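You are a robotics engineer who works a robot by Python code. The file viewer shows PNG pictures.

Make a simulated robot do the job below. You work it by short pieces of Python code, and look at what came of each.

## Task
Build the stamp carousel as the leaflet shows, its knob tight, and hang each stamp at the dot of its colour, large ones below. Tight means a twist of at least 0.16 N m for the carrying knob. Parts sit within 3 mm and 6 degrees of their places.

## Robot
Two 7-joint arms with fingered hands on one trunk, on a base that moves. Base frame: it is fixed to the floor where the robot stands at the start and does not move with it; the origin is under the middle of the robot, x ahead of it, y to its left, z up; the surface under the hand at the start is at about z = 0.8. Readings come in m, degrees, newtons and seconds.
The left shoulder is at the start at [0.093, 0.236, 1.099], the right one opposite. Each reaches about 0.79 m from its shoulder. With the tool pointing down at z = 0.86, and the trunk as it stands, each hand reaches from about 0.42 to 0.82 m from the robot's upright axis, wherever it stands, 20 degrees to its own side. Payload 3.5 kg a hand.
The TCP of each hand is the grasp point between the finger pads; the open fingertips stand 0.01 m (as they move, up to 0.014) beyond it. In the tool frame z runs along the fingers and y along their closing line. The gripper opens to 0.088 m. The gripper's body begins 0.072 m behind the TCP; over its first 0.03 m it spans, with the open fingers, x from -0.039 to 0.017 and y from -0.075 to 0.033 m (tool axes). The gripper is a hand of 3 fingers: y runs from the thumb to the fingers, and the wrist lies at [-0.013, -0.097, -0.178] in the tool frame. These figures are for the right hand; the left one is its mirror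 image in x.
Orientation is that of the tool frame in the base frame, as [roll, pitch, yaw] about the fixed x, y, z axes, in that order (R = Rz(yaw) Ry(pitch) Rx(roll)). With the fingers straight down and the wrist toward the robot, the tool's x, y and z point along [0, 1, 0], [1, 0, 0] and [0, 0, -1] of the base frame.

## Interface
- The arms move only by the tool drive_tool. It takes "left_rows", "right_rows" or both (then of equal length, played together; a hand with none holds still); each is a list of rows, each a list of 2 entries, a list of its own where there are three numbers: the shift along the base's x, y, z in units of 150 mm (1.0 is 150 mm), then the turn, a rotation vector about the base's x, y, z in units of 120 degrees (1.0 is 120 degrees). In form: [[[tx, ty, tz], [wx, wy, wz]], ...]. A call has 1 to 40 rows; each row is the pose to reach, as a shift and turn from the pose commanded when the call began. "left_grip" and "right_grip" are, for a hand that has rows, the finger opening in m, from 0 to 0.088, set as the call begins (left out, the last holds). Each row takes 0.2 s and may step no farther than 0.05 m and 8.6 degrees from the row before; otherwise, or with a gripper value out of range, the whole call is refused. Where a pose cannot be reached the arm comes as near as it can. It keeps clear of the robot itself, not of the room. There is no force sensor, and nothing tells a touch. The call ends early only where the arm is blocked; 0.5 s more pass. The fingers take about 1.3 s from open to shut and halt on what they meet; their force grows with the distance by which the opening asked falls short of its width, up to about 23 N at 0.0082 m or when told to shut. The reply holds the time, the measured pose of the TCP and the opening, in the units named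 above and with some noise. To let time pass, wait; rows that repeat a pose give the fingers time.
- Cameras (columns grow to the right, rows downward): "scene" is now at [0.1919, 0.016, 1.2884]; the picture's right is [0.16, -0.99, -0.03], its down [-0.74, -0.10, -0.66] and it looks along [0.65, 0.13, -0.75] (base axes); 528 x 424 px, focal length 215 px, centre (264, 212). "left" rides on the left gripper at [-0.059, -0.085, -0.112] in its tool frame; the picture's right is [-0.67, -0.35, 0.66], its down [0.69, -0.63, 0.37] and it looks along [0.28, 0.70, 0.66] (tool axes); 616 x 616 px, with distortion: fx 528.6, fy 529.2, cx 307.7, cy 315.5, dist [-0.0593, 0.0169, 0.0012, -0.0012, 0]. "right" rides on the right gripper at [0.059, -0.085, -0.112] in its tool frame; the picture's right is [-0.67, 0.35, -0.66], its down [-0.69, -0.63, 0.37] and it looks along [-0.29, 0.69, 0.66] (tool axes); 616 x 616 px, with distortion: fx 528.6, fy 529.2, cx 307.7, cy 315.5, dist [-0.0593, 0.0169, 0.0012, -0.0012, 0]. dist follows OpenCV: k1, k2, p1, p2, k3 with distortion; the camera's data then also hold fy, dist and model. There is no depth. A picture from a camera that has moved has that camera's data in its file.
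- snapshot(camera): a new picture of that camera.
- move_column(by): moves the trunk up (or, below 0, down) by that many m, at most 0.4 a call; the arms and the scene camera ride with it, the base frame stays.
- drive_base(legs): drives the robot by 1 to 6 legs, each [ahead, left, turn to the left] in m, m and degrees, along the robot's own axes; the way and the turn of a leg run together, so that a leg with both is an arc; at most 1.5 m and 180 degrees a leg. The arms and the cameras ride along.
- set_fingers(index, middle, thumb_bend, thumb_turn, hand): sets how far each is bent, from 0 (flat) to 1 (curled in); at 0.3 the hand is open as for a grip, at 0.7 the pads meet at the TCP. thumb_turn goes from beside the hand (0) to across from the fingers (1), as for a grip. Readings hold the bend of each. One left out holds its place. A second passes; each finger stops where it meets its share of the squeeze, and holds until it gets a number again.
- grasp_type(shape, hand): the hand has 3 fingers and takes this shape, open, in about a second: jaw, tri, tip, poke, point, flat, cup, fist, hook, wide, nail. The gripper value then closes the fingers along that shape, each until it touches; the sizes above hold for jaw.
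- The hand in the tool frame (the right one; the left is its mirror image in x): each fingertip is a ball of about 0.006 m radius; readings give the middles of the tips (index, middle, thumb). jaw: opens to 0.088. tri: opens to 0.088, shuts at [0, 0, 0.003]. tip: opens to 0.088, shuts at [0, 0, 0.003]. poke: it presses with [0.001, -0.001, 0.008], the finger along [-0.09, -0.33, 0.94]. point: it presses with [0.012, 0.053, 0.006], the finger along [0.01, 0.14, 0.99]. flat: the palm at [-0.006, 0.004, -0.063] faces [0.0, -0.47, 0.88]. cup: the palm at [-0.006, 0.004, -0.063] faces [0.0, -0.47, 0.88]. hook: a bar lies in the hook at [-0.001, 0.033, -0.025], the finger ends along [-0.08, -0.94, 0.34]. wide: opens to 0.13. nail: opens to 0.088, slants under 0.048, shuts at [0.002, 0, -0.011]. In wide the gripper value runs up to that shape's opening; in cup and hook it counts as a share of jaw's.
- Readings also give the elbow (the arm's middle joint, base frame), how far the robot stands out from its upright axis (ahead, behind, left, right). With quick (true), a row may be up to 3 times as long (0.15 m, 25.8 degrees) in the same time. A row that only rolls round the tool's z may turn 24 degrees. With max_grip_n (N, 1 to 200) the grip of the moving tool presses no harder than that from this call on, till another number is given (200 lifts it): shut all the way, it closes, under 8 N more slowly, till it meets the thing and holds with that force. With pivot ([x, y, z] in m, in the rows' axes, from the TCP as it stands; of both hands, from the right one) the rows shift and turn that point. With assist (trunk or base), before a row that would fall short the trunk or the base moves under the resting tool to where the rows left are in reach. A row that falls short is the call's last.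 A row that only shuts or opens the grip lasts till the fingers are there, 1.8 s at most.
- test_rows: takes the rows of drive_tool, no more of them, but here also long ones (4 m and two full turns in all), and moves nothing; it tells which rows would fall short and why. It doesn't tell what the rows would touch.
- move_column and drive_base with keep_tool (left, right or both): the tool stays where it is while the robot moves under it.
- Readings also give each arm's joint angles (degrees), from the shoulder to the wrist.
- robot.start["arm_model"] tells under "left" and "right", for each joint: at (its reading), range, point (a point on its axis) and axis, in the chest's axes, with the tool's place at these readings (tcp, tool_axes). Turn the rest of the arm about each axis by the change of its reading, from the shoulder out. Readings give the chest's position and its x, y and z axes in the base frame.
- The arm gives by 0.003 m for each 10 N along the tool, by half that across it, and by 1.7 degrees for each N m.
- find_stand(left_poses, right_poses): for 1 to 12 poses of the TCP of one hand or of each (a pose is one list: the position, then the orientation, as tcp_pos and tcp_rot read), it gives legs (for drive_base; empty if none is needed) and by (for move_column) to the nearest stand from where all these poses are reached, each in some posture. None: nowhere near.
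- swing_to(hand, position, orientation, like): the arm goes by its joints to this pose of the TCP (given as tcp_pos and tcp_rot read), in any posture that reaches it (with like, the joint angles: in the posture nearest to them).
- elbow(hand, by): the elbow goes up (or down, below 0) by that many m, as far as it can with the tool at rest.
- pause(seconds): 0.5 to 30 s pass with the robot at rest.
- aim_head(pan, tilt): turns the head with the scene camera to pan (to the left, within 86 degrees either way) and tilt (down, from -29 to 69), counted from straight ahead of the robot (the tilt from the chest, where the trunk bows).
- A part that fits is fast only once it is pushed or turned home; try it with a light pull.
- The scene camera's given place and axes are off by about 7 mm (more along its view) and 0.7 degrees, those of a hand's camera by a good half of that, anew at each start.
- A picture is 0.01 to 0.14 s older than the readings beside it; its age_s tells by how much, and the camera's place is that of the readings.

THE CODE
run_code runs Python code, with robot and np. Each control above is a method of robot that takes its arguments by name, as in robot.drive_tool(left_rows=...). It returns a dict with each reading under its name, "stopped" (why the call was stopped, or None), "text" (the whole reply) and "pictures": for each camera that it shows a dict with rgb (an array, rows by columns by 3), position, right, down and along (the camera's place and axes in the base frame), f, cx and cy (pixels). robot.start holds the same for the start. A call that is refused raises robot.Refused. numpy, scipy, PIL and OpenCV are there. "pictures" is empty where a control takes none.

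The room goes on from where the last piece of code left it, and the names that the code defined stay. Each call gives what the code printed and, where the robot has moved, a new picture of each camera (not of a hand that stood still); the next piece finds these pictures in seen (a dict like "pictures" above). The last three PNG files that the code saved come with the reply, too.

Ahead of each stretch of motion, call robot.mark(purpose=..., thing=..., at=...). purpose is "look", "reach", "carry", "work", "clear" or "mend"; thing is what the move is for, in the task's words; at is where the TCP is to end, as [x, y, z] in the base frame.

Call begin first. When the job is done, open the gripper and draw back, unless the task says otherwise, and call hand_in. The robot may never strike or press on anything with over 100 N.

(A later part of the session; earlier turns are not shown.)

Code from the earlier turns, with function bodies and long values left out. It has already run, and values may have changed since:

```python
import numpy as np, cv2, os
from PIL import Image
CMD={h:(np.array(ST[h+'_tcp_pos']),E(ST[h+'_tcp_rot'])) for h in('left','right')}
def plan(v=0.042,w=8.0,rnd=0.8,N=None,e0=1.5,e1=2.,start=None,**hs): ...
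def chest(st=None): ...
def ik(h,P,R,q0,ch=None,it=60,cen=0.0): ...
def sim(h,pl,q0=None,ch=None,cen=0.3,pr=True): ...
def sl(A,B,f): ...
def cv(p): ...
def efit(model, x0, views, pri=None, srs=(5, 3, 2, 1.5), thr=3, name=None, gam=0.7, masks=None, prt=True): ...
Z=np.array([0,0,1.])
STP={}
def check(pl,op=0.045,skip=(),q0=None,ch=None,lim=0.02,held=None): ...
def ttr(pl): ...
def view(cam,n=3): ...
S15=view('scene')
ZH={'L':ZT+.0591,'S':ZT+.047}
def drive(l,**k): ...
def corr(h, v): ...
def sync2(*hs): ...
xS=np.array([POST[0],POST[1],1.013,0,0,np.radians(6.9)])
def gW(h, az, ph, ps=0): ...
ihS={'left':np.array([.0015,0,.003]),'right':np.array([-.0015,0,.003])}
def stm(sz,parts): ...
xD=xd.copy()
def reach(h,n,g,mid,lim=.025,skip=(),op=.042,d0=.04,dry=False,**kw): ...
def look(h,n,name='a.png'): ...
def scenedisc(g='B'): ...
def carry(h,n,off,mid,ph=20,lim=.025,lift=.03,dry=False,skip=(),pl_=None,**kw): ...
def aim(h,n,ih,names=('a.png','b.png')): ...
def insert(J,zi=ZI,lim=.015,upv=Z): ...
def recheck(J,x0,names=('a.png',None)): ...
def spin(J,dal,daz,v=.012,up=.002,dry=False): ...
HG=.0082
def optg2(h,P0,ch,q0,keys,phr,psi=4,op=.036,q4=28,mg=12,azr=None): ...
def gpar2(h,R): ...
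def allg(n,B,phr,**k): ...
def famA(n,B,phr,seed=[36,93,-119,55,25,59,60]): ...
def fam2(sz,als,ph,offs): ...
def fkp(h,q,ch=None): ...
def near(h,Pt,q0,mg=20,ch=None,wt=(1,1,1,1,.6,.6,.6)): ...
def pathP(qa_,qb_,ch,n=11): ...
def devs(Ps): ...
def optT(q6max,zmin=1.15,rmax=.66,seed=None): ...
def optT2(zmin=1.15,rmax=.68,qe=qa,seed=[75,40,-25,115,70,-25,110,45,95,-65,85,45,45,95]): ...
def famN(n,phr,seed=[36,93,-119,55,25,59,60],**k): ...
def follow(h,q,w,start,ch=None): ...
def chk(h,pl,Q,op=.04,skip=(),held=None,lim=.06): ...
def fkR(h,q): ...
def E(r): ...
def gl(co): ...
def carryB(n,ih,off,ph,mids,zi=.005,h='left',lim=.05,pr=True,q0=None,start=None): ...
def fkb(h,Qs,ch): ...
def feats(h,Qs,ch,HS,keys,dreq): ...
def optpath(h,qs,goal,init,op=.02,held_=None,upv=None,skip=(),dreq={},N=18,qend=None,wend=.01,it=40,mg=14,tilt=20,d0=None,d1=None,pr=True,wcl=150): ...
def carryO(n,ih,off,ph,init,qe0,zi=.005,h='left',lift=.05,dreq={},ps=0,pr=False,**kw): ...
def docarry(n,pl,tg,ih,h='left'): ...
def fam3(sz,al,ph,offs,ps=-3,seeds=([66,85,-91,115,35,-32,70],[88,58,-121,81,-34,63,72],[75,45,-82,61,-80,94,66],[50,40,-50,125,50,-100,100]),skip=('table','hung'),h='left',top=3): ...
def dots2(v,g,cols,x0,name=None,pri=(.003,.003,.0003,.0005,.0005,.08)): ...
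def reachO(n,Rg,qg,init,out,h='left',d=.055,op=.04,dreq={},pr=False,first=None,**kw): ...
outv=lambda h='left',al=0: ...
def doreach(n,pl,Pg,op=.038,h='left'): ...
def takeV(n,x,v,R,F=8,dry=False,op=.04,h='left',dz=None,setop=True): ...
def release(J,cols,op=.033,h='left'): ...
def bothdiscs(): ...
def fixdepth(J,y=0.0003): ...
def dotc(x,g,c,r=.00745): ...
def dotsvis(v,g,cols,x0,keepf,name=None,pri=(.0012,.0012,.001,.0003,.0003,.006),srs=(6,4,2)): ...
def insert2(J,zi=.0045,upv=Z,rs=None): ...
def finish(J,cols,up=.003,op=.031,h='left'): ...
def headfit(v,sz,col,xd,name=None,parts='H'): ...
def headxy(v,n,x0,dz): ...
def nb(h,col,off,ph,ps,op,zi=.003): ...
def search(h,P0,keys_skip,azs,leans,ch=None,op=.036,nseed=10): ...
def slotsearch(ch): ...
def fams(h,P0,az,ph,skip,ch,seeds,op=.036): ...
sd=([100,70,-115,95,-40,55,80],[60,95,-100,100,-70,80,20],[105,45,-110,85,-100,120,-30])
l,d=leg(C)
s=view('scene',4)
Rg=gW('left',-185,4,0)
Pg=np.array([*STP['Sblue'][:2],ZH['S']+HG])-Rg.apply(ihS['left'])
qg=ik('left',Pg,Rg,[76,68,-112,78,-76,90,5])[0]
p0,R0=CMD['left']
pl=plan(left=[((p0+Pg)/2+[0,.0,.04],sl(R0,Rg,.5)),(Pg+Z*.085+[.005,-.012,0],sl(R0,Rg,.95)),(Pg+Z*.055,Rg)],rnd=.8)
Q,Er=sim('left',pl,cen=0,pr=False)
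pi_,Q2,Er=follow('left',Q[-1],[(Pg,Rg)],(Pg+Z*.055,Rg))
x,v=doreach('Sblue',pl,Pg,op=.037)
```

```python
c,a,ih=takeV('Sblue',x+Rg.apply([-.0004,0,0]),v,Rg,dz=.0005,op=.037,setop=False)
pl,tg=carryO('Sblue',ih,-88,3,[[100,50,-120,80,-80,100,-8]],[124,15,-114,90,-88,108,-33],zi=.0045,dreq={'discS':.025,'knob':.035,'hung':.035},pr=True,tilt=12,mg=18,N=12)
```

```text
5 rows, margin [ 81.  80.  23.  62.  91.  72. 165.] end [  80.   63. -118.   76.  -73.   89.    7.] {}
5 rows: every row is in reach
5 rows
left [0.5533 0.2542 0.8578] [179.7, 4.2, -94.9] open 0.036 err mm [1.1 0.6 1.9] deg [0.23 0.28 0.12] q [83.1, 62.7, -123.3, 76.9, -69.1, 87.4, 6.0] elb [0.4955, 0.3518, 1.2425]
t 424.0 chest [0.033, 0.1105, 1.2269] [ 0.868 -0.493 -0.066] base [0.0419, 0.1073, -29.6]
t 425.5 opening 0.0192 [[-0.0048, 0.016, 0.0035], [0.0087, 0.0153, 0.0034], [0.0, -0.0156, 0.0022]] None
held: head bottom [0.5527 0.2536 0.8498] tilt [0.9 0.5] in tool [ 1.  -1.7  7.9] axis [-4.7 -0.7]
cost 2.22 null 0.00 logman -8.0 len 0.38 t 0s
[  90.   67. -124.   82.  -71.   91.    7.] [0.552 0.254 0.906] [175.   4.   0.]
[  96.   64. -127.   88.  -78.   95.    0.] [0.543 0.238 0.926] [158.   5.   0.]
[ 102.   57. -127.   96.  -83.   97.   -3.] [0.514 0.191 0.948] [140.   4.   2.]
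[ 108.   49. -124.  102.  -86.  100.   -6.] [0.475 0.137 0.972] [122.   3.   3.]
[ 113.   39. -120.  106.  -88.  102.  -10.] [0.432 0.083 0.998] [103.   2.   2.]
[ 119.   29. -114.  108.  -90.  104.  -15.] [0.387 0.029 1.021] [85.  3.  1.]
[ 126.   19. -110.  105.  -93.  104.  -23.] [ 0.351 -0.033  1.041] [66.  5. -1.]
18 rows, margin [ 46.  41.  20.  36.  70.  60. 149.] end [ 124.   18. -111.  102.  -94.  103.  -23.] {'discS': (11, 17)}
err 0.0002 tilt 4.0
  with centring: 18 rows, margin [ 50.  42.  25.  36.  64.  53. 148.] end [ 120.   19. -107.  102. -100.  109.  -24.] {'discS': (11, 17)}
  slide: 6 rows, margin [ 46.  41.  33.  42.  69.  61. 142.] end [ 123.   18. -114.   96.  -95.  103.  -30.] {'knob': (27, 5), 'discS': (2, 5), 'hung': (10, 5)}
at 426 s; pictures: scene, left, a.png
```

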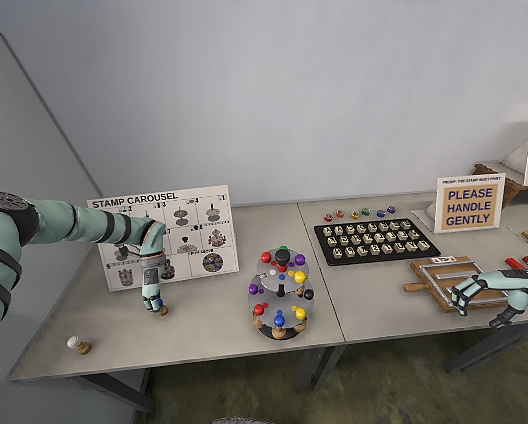

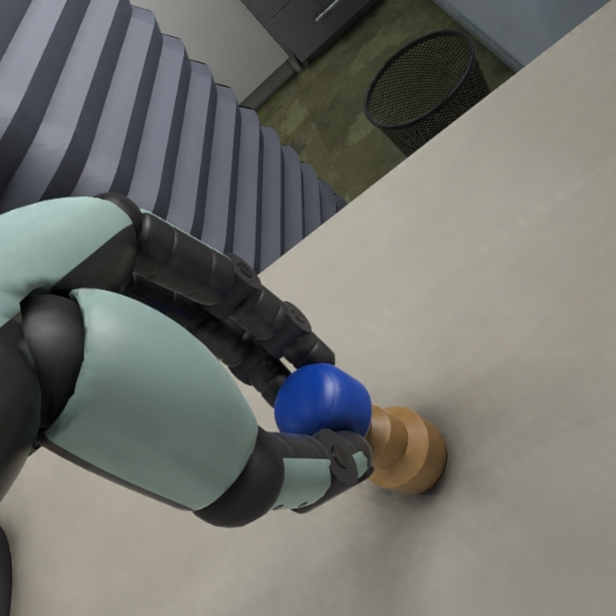

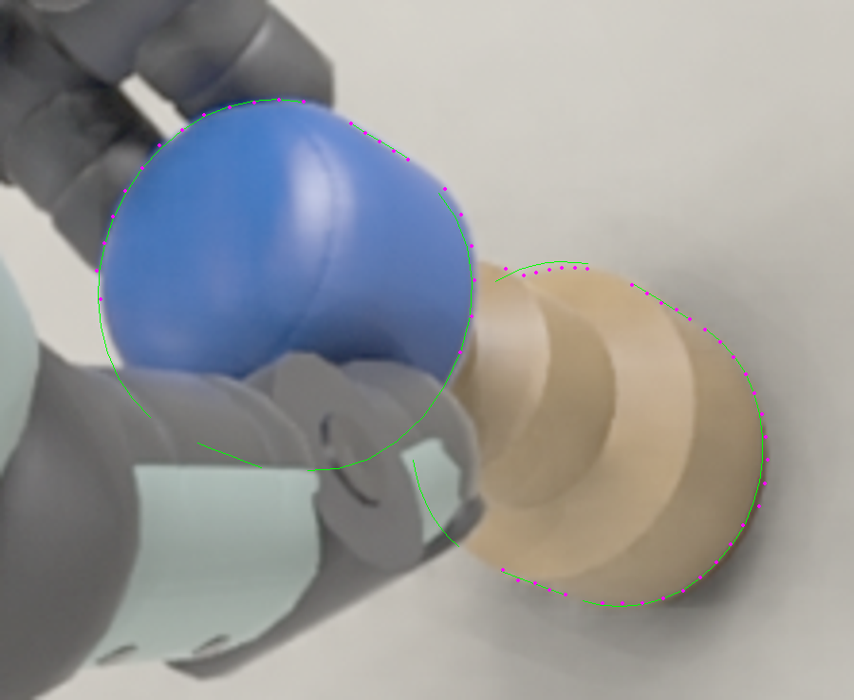

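```python
check(pl,op=.02,skip=('Sblue','table'));J=docarry('Sblue',pl,tg,ih)
```

```text
left 18 rows ikerr 0.0002 margin [ 50.  42.  33.  36.  61.  49. 148.] end [ 120.   19. -108.  102.  -99.  108.  -24.] {'discS': (12, 17)}
18 rows: every row is in reach
18 rows
left [ 0.362  -0.0364  1.0276] [-179.3, 4.5, 156.4] open 0.0188 err mm [1.7 0.6 2.2] deg [ 0.14  0.19 -0.1 ] q [123.9, 19.4, -109.3, 103.8, -95.5, 105.3, -23.7] elb [0.3955, 0.0987, 1.3793]
t 430.1 chest [0.0323, 0.1085, 1.2205] [ 0.867 -0.493 -0.071] base [0.0419, 0.1073, -29.6]
held: head bottom [ 0.3582 -0.0377  1.0199] tilt [-1.  -0.6] in tool [ 1.4 -1.9  7.9] axis [-3.8 -1.7]
disc S [ 0.4288 -0.0725  1.015 ] yaw 154.38 good 0.86 of 43 ['blue', 'yellow', 'white']
al 154.4 radial 78.7 tang -0.9 up 4.9
at 430 s; pictures: scene, left, a.png, b.png
```

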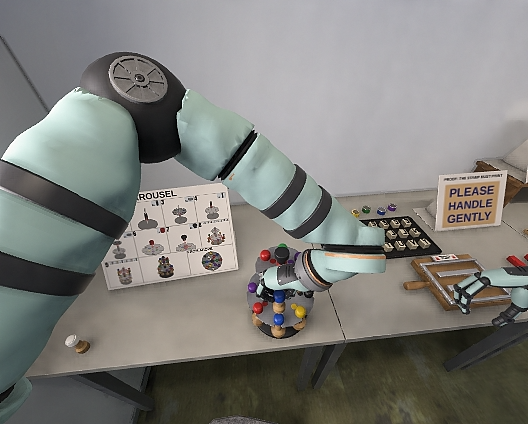

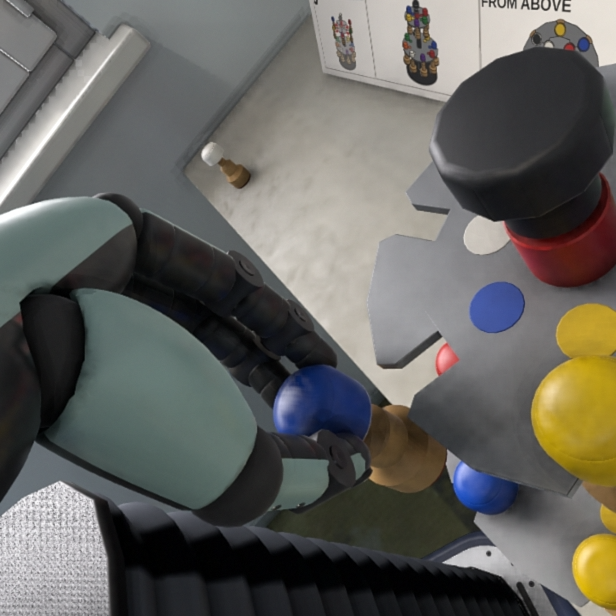

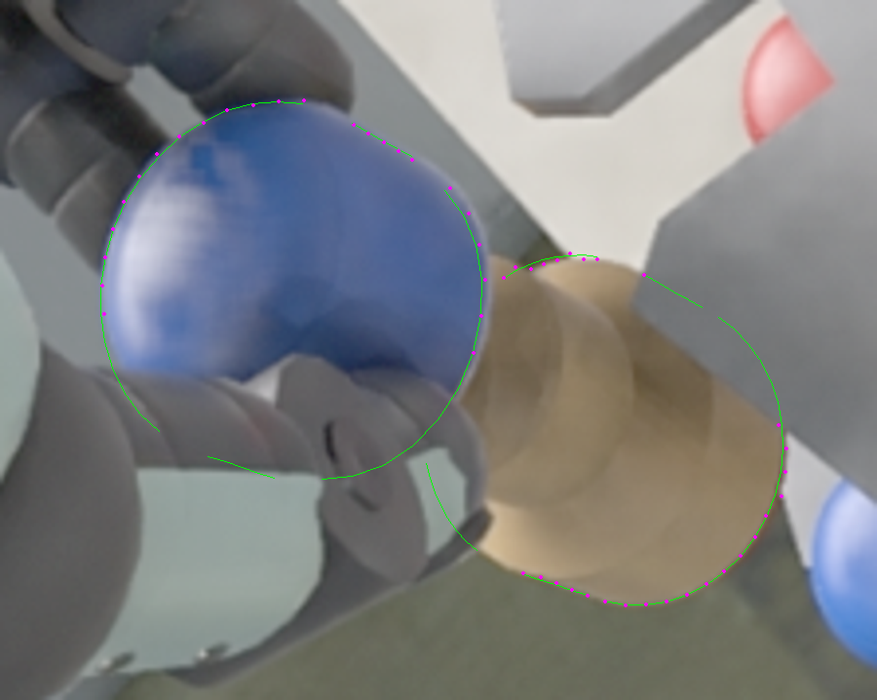

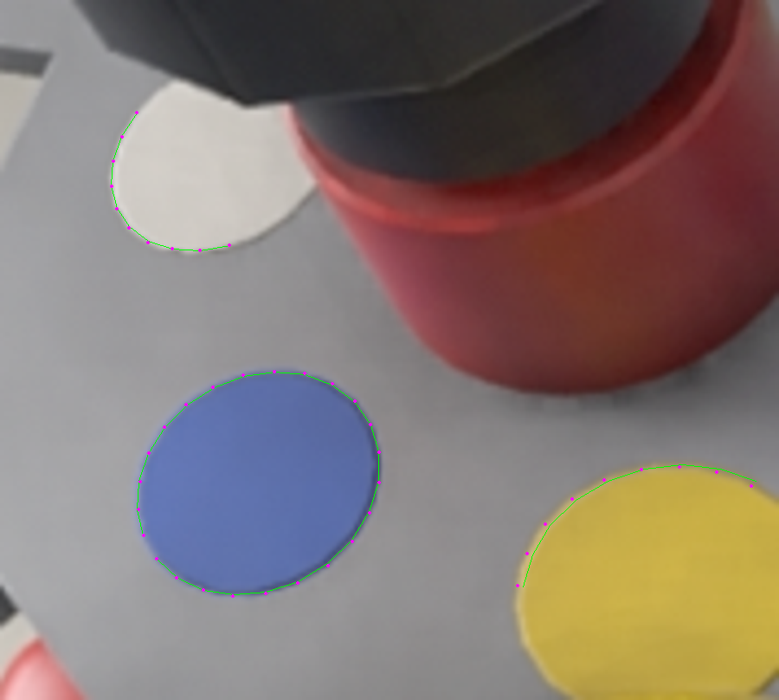

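```python
J=insert2(J,zi=.004,upv=(J['a']+Z)/np.linalg.norm(J['a']+Z),rs=.047)
```

```text
left 6 rows ikerr 0.0000 margin [ 47.  42.  37.  41.  65.  56. 141.] end [ 121.   20. -110.   97.  -99.  108.  -31.] {'discS': (1, 4), 'hung': (16, 5)}
6 rows: every row is in reach
6 rows
left [ 0.3894 -0.0509  1.0257] [-178.9, 4.1, 156.6] open 0.0201 err mm [0.9 0.6 1.2] deg [0.25 0.19 0.06] q [123.2, 19.5, -111.8, 98.0, -95.9, 105.4, -30.1] elb [0.3979, 0.0989, 1.3729]
t 431.7 chest [0.0323, 0.1084, 1.2205] [ 0.867 -0.492 -0.071] base [0.0419, 0.1073, -29.6]
by the earlier in-hand pose: al 154.4 radial 46.4 tang -0.2 up 2.4
held: head bottom [ 0.3876 -0.0549  1.0199] tilt [-0.4 -0.6] in tool [-0.4 -4.   5.6] axis [-3.8 -1.8]
at 432 s; pictures: scene, left, a.png
```

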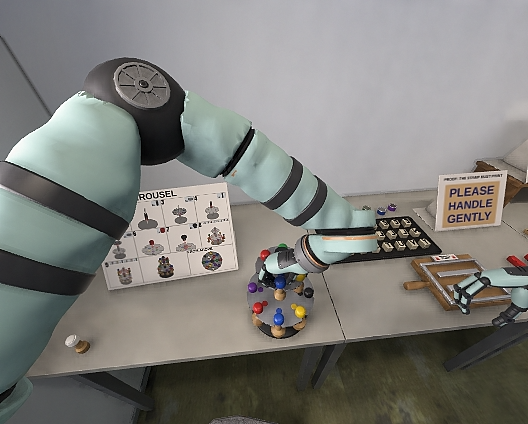

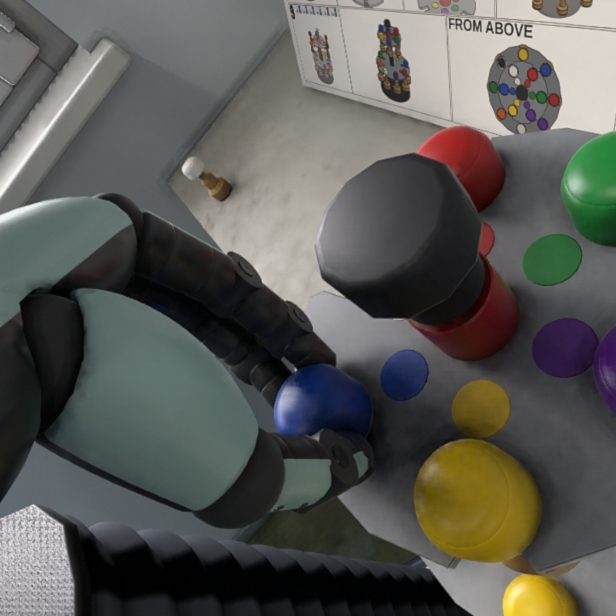

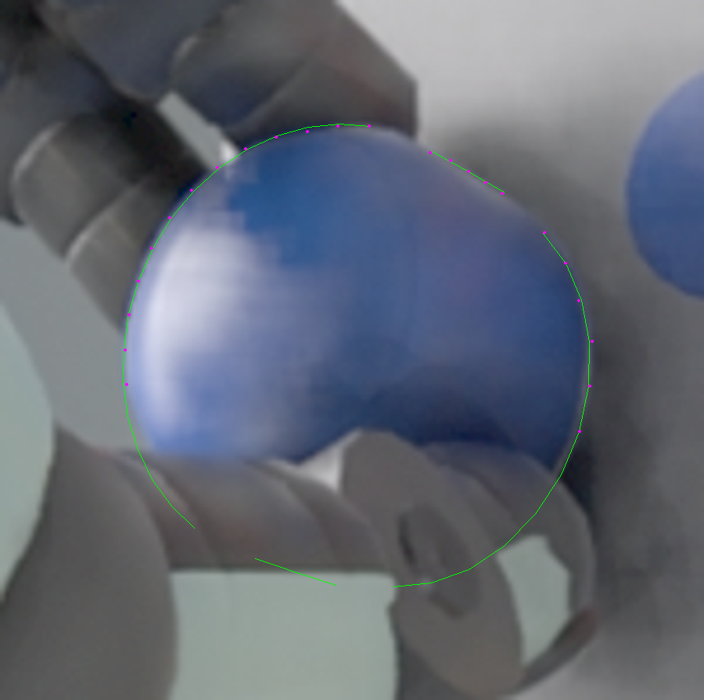

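```python
v=finish(J,['blue','yellow','green'],up=.0032,op=.031)
xd=dots2(v,'S',['blue','yellow','green'],xS);headfit(v,'S','blue',xd);headfit(v,'S','yellow',xd)
for az in(-235,-250,-265): print(az,fams('left',np.array([*STP['Swhite'][:2],ZH['S']+HG]),az,4,('table','Swhite'),chest(),sd))
Rg=gW('left',-250,4,0);Pg=np.array([*STP['Swhite'][:2],ZH['S']+HG])-Rg.apply(ihS['left']);qg=ik('left',Pg,Rg,[70,90,-115,104,-125,88,-32])[0];print(qg.round(0))
p0,R0=CMD['left'];o_=outv('left',154);first=[(p0+Z*.014+o_*.001,R0,.4),(p0+Z*.028+o_*.015,R0,.6)]
pl,Pg=reachO('Swhite',Rg,qg,[[112,45,-118,108,-100,100,-25],[92,75,-120,112,-112,95,-25]],o_,first=first,pr=True,op=.036,d=.055,mg=20,N=12)
```

```text
fit [ 0.4299 -0.0728  1.0125 -0.     -0.      2.6781] sd [0.05 0.1  0.17 0.3  0.3  1.71] n 71 med 0.35 inl 0.86
al 153.4 radial 47.5 tang 0.9 up 4.9
t 433.8 opening 0.0296 [[-0.004, 0.0205, 0.0038], [0.0094, 0.021, 0.0024], [0.0011, -0.0227, 0.0034]] None
  (moving: left 1 of 3 alike)
fit [ 0.4293 -0.0713  1.0131 -0.0001 -0.0001  2.6633] sd [0.05 0.12 0.22 0.57 0.52 1.6 ] n 72 med 0.32 inl 0.78
al 152.6 radial 45.3 tang 3.1 up 2.6
fit [ 0.4293 -0.0713  1.0131 -0.0001 -0.0001  2.6633] sd [0.05 0.11 0.19 0.57 0.52 1.6 ] n 72 med 0.32 inl 0.78
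S blue al 152.6 radial 46.7 tang 0.7 up 0.0
S yellow al 212.6 radial 47.5 tang -0.2 up 0.0
-235 ([71, 90, -116, 101, -119, 88, -24], 'sill', 78)
-250 ([70, 92, -114, 108, -131, 88, -29], 'sill', 74)
-265 ([75, 93, -123, 113, -140, 83, -31], 'sill', 71)
[  71.   92. -116.  107. -130.   87.  -28.]
cost 2.50 null 0.05 logman -8.6 len 0.57 t 0s
[ 126.   21. -110.  100.  -95.  107.  -30.] [ 0.376 -0.046  1.051] [66.  4. -1.]
[ 118.   42. -102.  111.  -87.   97.  -25.] [ 0.371 -0.017  1.067] [ 78.  -8. -20.]
[ 106.   67. -103.  121.  -84.   86.  -29.] [0.411 0.063 1.039] [ 95. -21. -30.]
[  98.   90. -110.  124.  -88.   80.  -40.] [0.456 0.178 0.998] [107. -24. -34.]
[  94.  106. -117.  123. -101.   82.  -46.] [0.487 0.308 0.964] [111. -15. -29.]
[  90.  110. -121.  117. -118.   87.  -46.] [0.512 0.418 0.941] [110.  -4. -16.]
[  86.   99. -124.  113. -131.   94.  -35.] [0.522 0.453 0.913] [110.   4.  -0.]
21 rows, margin [ 45.  37.  22.  20.  33.  58. 125.] end [  86.   99. -125.  113. -131.   94.  -35.] {'knob': (28, 0), 'collar': (33, 0), 'discS': (5, 0), 'hung': (5, 0)}
err 0.0002 want [  78.  100. -115.  114. -133.   97.  -36.]
  with centring: 21 rows, margin [ 45.  37.  34.  19.  31.  58. 125.] end [  76.  100. -112.  114. -133.   97.  -37.] {'discS': (5, 0), 'hung': (5, 0)}
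  down: 4 rows, margin [ 85.  49.  22.  32.  34.  72. 139.] end [  78.   91. -125.  107. -128.   84.  -26.] {}
at 434 s; pictures: scene, left, b.png, a.png
```

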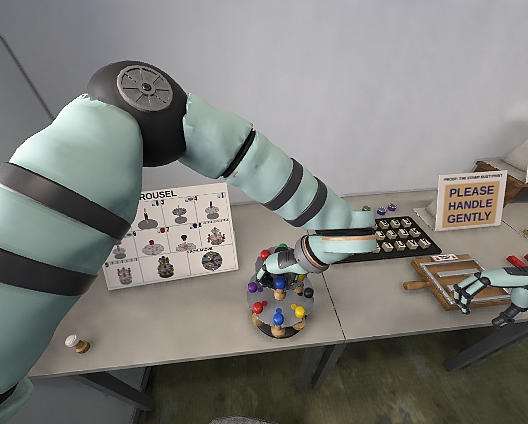

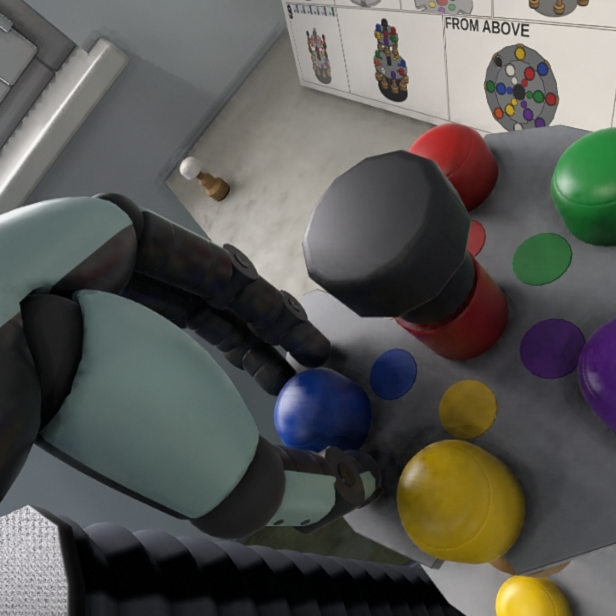

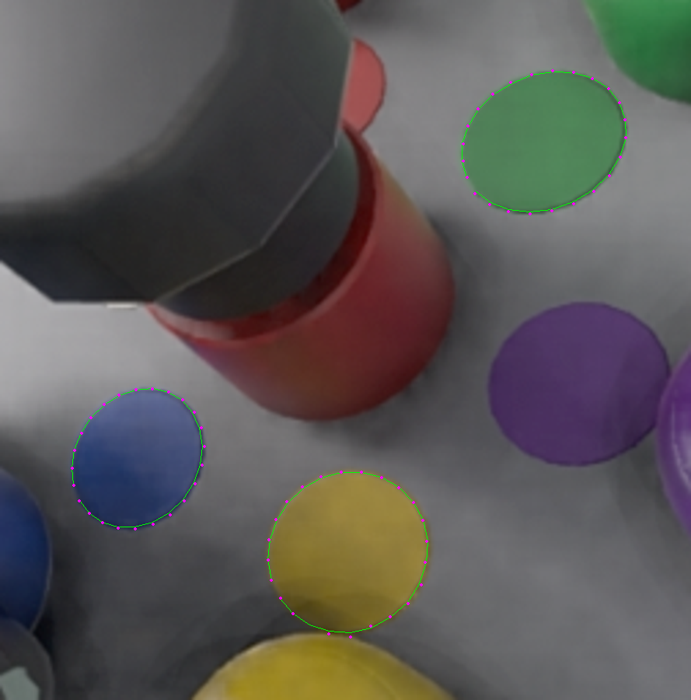

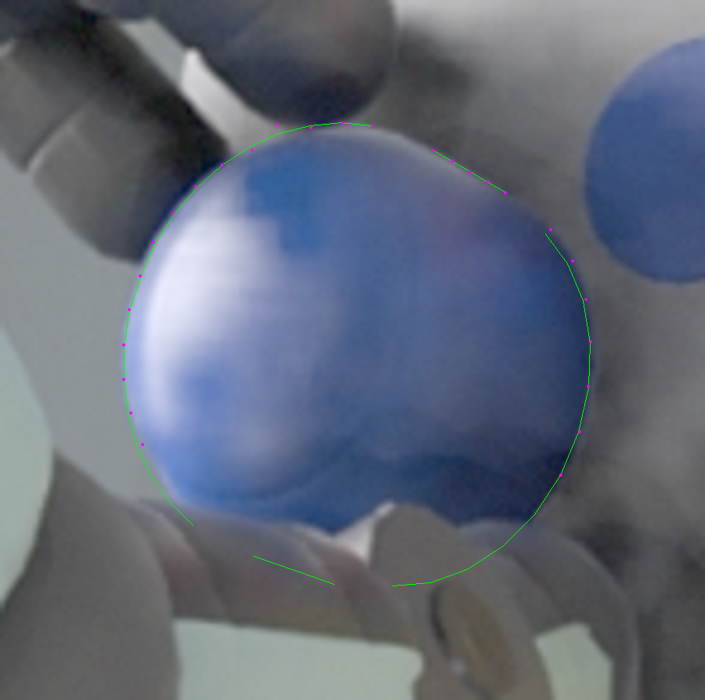

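```python
x,v=doreach('Swhite',pl,Pg,op=None);print(corr('left',v));DYAW=xS[5]-xD[5];bothdiscs()
```

```text
21 rows: every row is in reach
21 rows
left [0.524  0.4545 0.9122] [179.8, 3.6, -160.1] open 0.0308 err mm [ 1.8  1.3 -0.5] deg [ 0.05  0.44 -0.09] q [86.4, 98.9, -125.3, 113.5, -131.1, 94.0, -34.4] elb [0.4035, 0.5005, 1.3]
t 439.1 chest [0.0326, 0.1119, 1.223] [ 0.868 -0.493 -0.068] base [0.0419, 0.1073, -29.6]
  (moving: left 2 of 4 alike)
fit [0.518  0.4509 0.8488] sd [0.26 0.21 0.55] n 49 med 0.48 inl 0.61
moved [-3.  -1.8] dz 2.5
[ 0.0002 -0.0019  0.0002]
disc B [ 0.4311 -0.0721  0.901 ] yaw 198.18 good 1.00 of 84 ['yellow', 'black', 'purple', 'red', 'blue']
disc S [ 0.4309 -0.0731  1.0129] yaw 152.47 good 0.96 of 81 ['blue', 'yellow', 'purple', 'red', 'white']
at 439 s; pictures: scene, left, a.png
```

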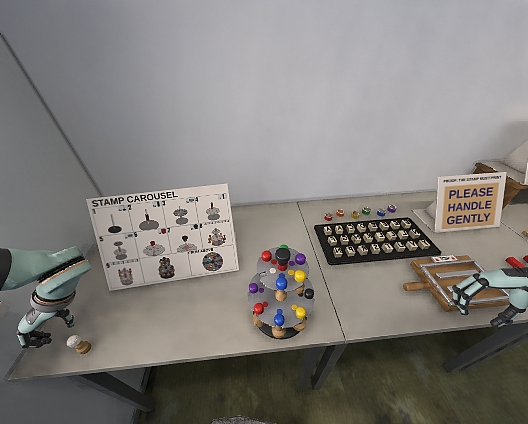

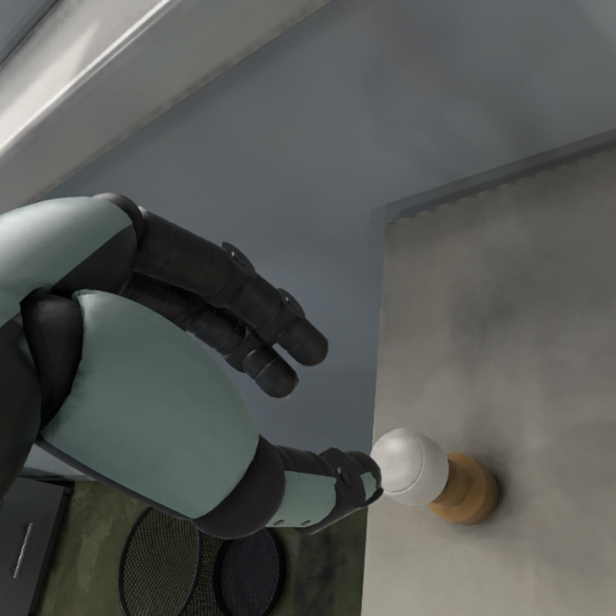

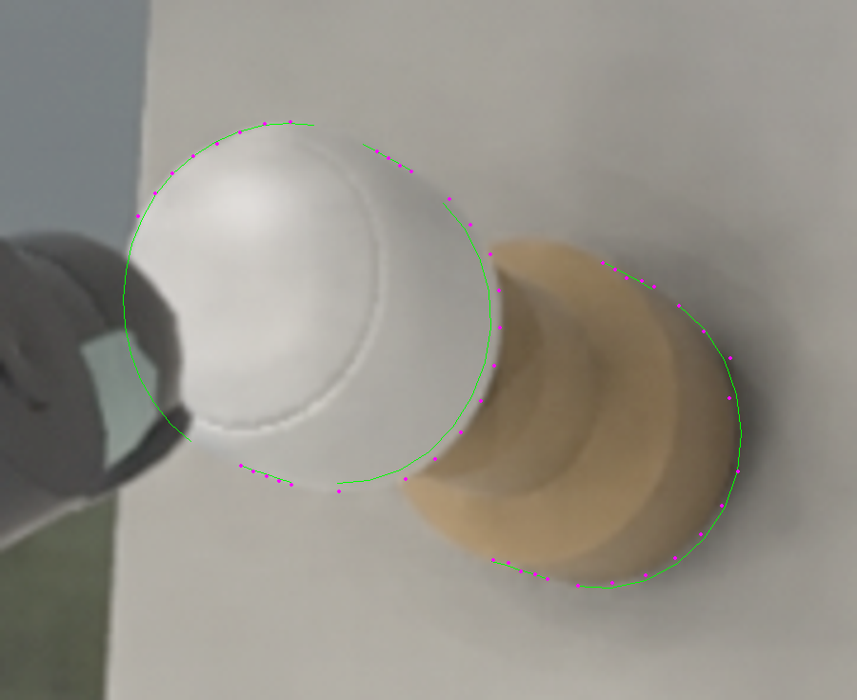

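```python
c,a,ih=takeV('Swhite',x+Rg.apply([-.0002,.0002,0]),v,Rg,dz=.0013,op=.037)
cands={}
for k_,(off,init,qe0) in enumerate(((-80,[[92,90,-122,118,-132,90,-38],[115,60,-122,125,-125,85,-45]],[131,28,-121,119,-114,80,-52]),(100,[[92,90,-122,105,-105,90,-10],[105,65,-118,98,-70,80,25]],[111,48,-115,96,-43,70,58]))):
    print('---',k_);cands[k_]=carryO('Swhite',ih,off,3,init,qe0,zi=.0045,dreq={'discS':.025,'knob':.035,'hung':.03},pr=True,tilt=16,mg=18,N=14);ttr(cands[k_][0])
```

```text
5 rows, margin [ 86.  50.  23.  31.  33.  71. 139.] end [  74.   91. -120.  108. -130.   86.  -26.] {}
5 rows: every row is in reach
5 rows
left [0.523  0.4507 0.8602] [-180.0, 3.6, -160.1] open 0.036 err mm [3.4 1.  1. ] deg [-0.14  0.38 -0.1 ] q [77.5, 90.8, -124.1, 108.4, -128.3, 84.6, -26.2] elb [0.4307, 0.4786, 1.2758]
t 440.4 chest [0.0327, 0.1118, 1.223] [ 0.868 -0.493 -0.068] base [0.0419, 0.1073, -29.6]
t 441.9 opening 0.0182 [[-0.0057, 0.015, 0.0025], [0.0105, 0.0143, 0.0039], [-0.0001, -0.0159, 0.0031]] None
held: head bottom [0.5199 0.4486 0.8518] tilt [ 1.1 -1.3] in tool [ 1.7 -2.4  8.9] axis [-4.2 -1.6]
--- 0
cost 3.35 null 0.01 logman -8.5 len 0.48 t 0s
[  86.   98. -125.  114. -131.   94.  -33.] [0.52  0.45  0.909] [110.   4.  -0.]
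[  87.   96. -125.  117. -135.   94.  -38.] [0.521 0.428 0.91 ] [99.  1.  0.]
[  90.   89. -124.  121. -136.   97.  -41.] [0.523 0.364 0.917] [87. -1. -1.]
[  95.   80. -121.  123. -136.  100.  -45.] [0.521 0.286 0.932] [74. -2. -3.]
[  99.   70. -118.  125. -135.  102.  -48.] [0.512 0.207 0.953] [60. -2. -5.]
[ 104.   60. -114.  125. -134.  103.  -53.] [0.497 0.131 0.978] [45. -1. -5.]
[ 109.   51. -110.  125. -134.  103.  -58.] [0.472 0.064 1.007] [30.  0. -4.]
[ 116.   46. -106.  130. -137.  102.  -61.] [0.43  0.016 1.042] [12.  4. -2.]
18 rows, margin [ 56.  50.  22.  15.  25.  61. 112.] end [ 113.   43. -107.  128. -139.  101.  -59.] {'discS': (11, 17), 'hung': (38, 17)}
err 0.0001 tilt 7.0
  with centring: 18 rows, margin [ 57.  50.  24.  15.  25.  57. 111.] end [ 113.   43. -106.  128. -139.  102.  -60.] {'discS': (11, 17)}
  slide: 6 rows, margin [ 57.  61.  40.  17.  26.  63. 110.] end [ 113.   38. -105.  121. -136.  101.  -62.] {'knob': (23, 5), 'collar': (28, 5), 'discS': (3, 5), 'hung': (6, 5)}
18 rows: every row is in reach
--- 1
cost 2.51 null 0.01 logman -8.5 len 0.46 t 1s
[  86.   98. -125.  114. -131.   94.  -33.] [0.52  0.45  0.909] [110.   4.  -0.]
[  86.   98. -122.  112. -122.   96.  -25.] [0.515 0.432 0.919] [124.   5.  -3.]
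[  87.   94. -117.  113. -112.   98.  -13.] [0.504 0.38  0.931] [137.   3.  -4.]
[  88.   89. -112.  114. -101.   99.    1.] [0.49  0.313 0.948] [150.   2.  -5.]
[  88.   82. -105.  113.  -91.   98.   17.] [0.475 0.241 0.969] [161.   1.  -4.]
[ 89.  74. -99. 110. -82.  96.  34.] [0.46  0.167 0.993] [172.   2.  -2.]
[ 91.  65. -93. 105. -75.  92.  52.] [0.444 0.092 1.017] [-178.    3.   -2.]
[ 94.  55. -89.  99. -70.  88.  69.] [0.425 0.017 1.042] [-168.    4.   -2.]
18 rows, margin [ 77.  49.  23.  30.  34.  65. 103.] end [ 92.  53. -89.  97. -71.  87.  69.] {'discS': (7, 17), 'hung': (28, 17)}
err 0.0001 tilt 4.0
  with centring: 18 rows, margin [ 82.  49.  24.  30.  34.  62. 101.] end [ 87.  52. -83.  97. -77.  91.  71.] {'discS': (7, 17)}
  slide: 6 rows, margin [ 77.  70.  58.  47.  93.  76. 103.] end [ 93.  47. -89.  90. -71.  88.  69.] {'knob': (17, 5), 'collar': (24, 5), 'discS': (3, 2), 'hung': (-2, 5)}
18 rows: every row is in reach
at 442 s; pictures: scene, left, a.png
```

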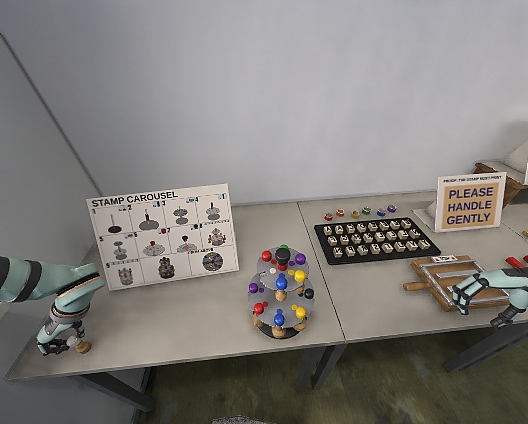

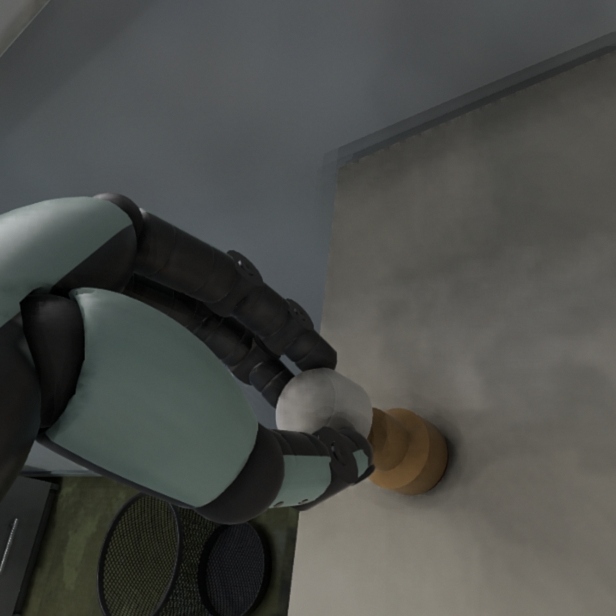

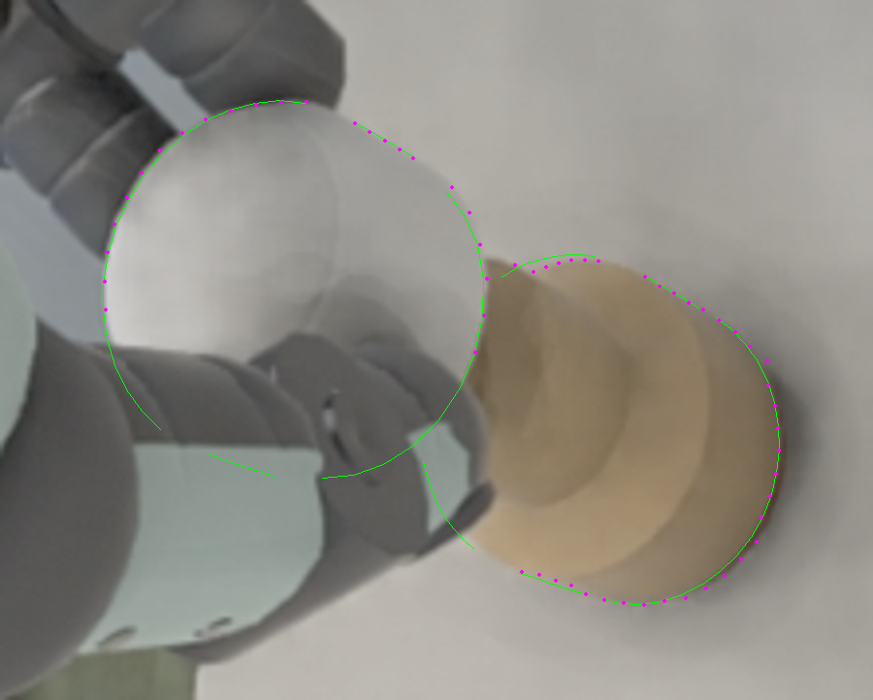

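```python
pl,tg=cands[0];J=docarry('Swhite',pl,tg,ih)
```

```text
18 rows: every row is in reach
18 rows
left [0.433 0.008 1.026] [-178.6, 4.1, 102.7] open 0.0173 err mm [ 2.1  1.6 -0.4] deg [ 0.16 -0.19  0.15] q [114.4, 43.9, -107.3, 129.2, -138.3, 101.3, -58.5] elb [0.469, 0.2156, 1.3646]
t 446.5 chest [0.0333, 0.1103, 1.223] [ 0.868 -0.493 -0.069] base [0.0419, 0.1073, -29.6]
  (moving: left 1 of 3 alike)
held: head bottom [0.43   0.0059 1.018 ] tilt [-1.1  1. ] in tool [ 1.1 -3.1  9. ] axis [-3.  -2.4]
disc S [ 0.4317 -0.0735  1.0141] yaw 153.11 good 1.00 of 27 ['blue', 'white']
al 453.1 radial 79.4 tang -2.6 up 3.9
at 447 s; pictures: scene, left, a.png, b.png
```

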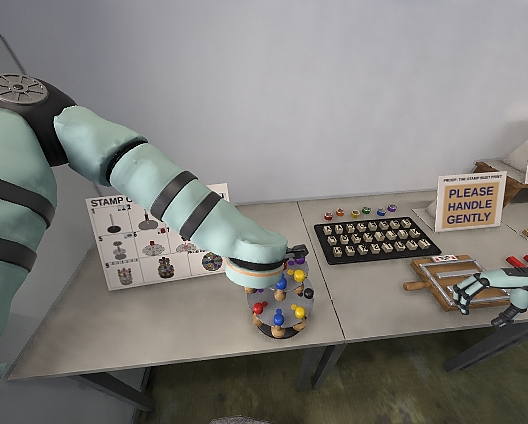

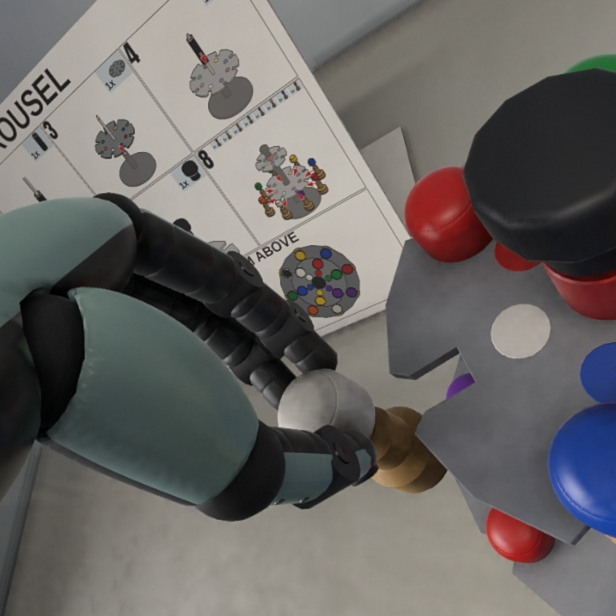

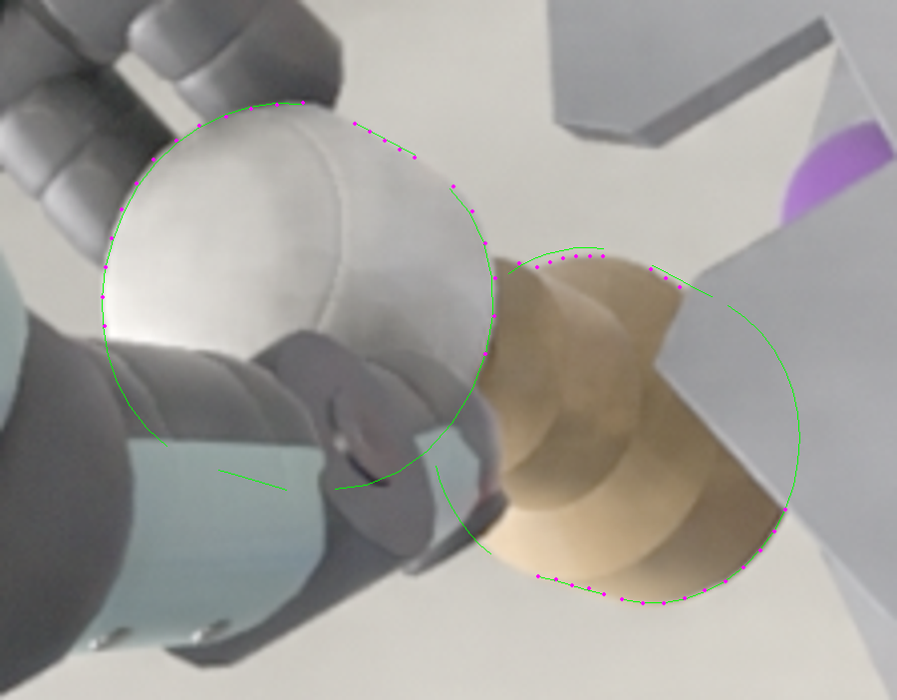

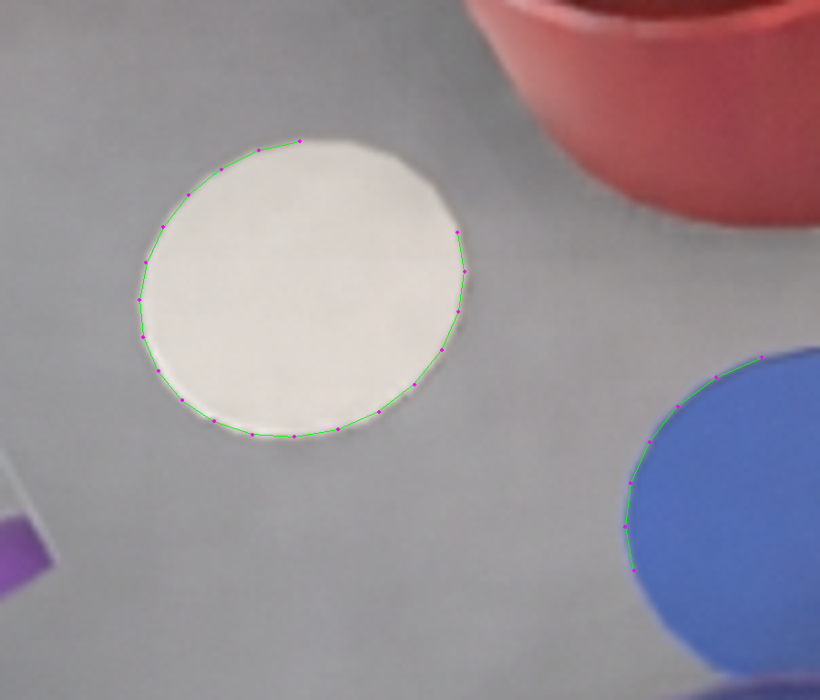

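```python
fixdepth(J,-.0023)
J=insert2(J,zi=.0035,upv=(J['a']+Z)/np.linalg.norm(J['a']+Z),rs=.0472)
```

```text
al 453.1 radial 80.0 tang -3.3 up 2.7
left 6 rows ikerr 0.0000 margin [ 49.  59.  34.  16.  29.  67. 116.] end [ 121.   36. -113.  121. -127.   90.  -55.] {'discS': (4, 4), 'hung': (11, 5)}
6 rows: every row is in reach
6 rows
left [ 0.4311 -0.0251  1.0288] [-178.0, 3.4, 102.8] open 0.0173 err mm [1.6 1.5 1.6] deg [0.22 0.01 0.2 ] q [114.5, 38.8, -105.4, 122.2, -135.0, 101.2, -61.2] elb [0.4606, 0.1897, 1.3618]
t 448.0 chest [0.0332, 0.1101, 1.223] [ 0.868 -0.493 -0.069] base [0.0419, 0.1073, -29.6]
  (moving: left 1 of 4 alike)
by the earlier in-hand pose: al 453.1 radial 48.3 tang 1.6 up 3.8
held: head bottom [ 0.4265 -0.0263  1.0196] tilt [-0.6  0.4] in tool [ 0.8 -3.4  8.5] axis [-3.  -2.5]
at 448 s; pictures: scene, left, a.png
```

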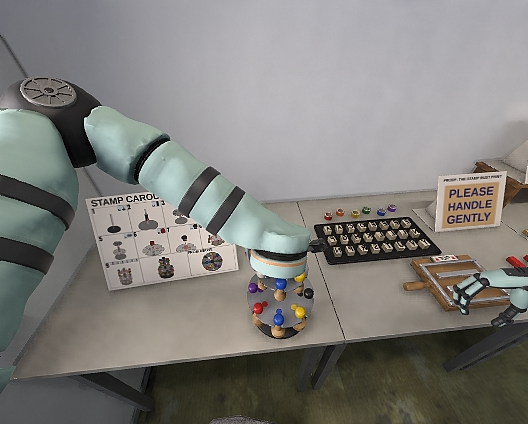

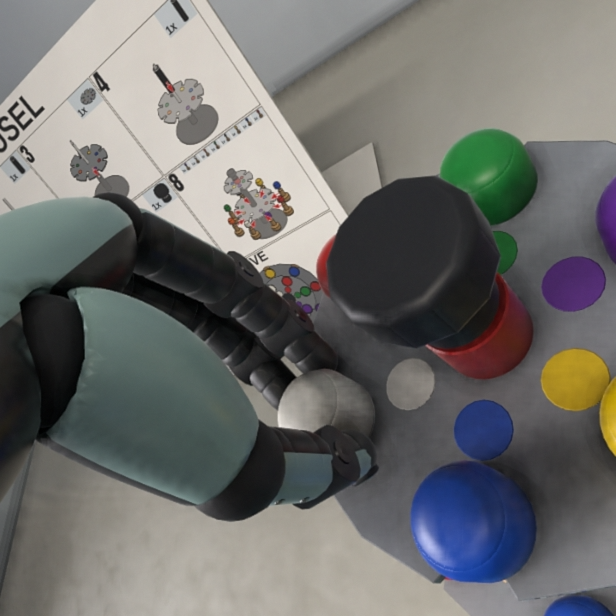

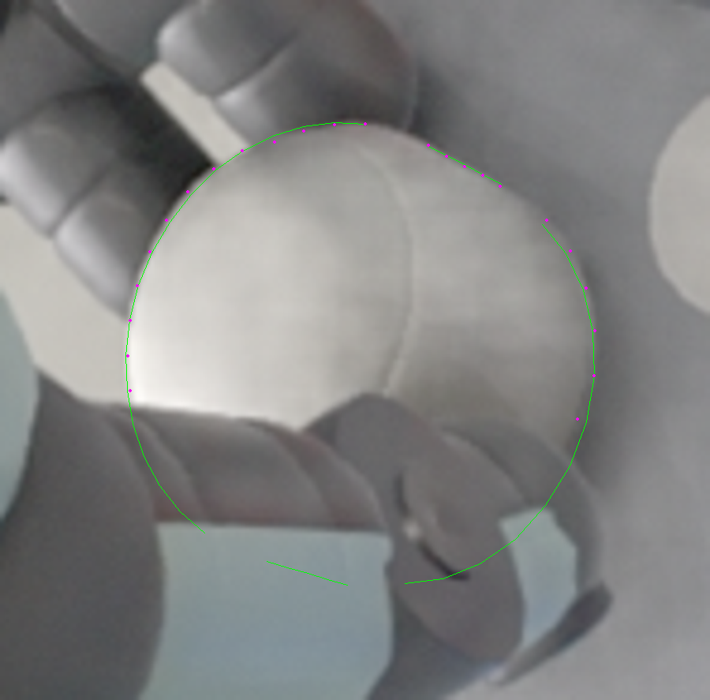

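```python
v=finish(J,['white','blue','purple'],up=.003,op=.031)
xd=dots2(v,'S',['white','blue','purple'],xS)
for col in('white','blue','green'): headfit(v,'S',col,xd)
```

```text
fit [ 0.4307 -0.0727  1.0139  0.0001 -0.      2.6651] sd [0.08 0.04 0.14 0.32 0.3  1.42] n 72 med 0.22 inl 0.89
al 452.7 radial 47.5 tang 1.0 up 4.0
t 449.2 opening 0.0286 [[-0.0053, 0.0209, 0.0033], [0.009, 0.0211, 0.0036], [0.0007, -0.0218, 0.0033]] None
  (moving: left 2 of 3 alike)
fit [ 0.4306 -0.0723  1.0138  0.0002 -0.0001  2.6649] sd [0.07 0.04 0.13 0.61 0.51 1.41] n 72 med 0.21 inl 0.90
al 452.7 radial 48.2 tang 0.1 up 1.4
fit [ 0.4306 -0.0723  1.0138  0.0002 -0.0001  2.665 ] sd [0.08 0.04 0.15 0.62 0.51 1.43] n 72 med 0.23 inl 0.90
S white al 452.7 radial 49.1 tang -1.0 up 0.0
S blue al 152.7 radial 46.6 tang 1.3 up 0.0
S green al 332.7 radial 45.9 tang -0.6 up 0.0
at 449 s; pictures: scene, left, b.png, a.png
```

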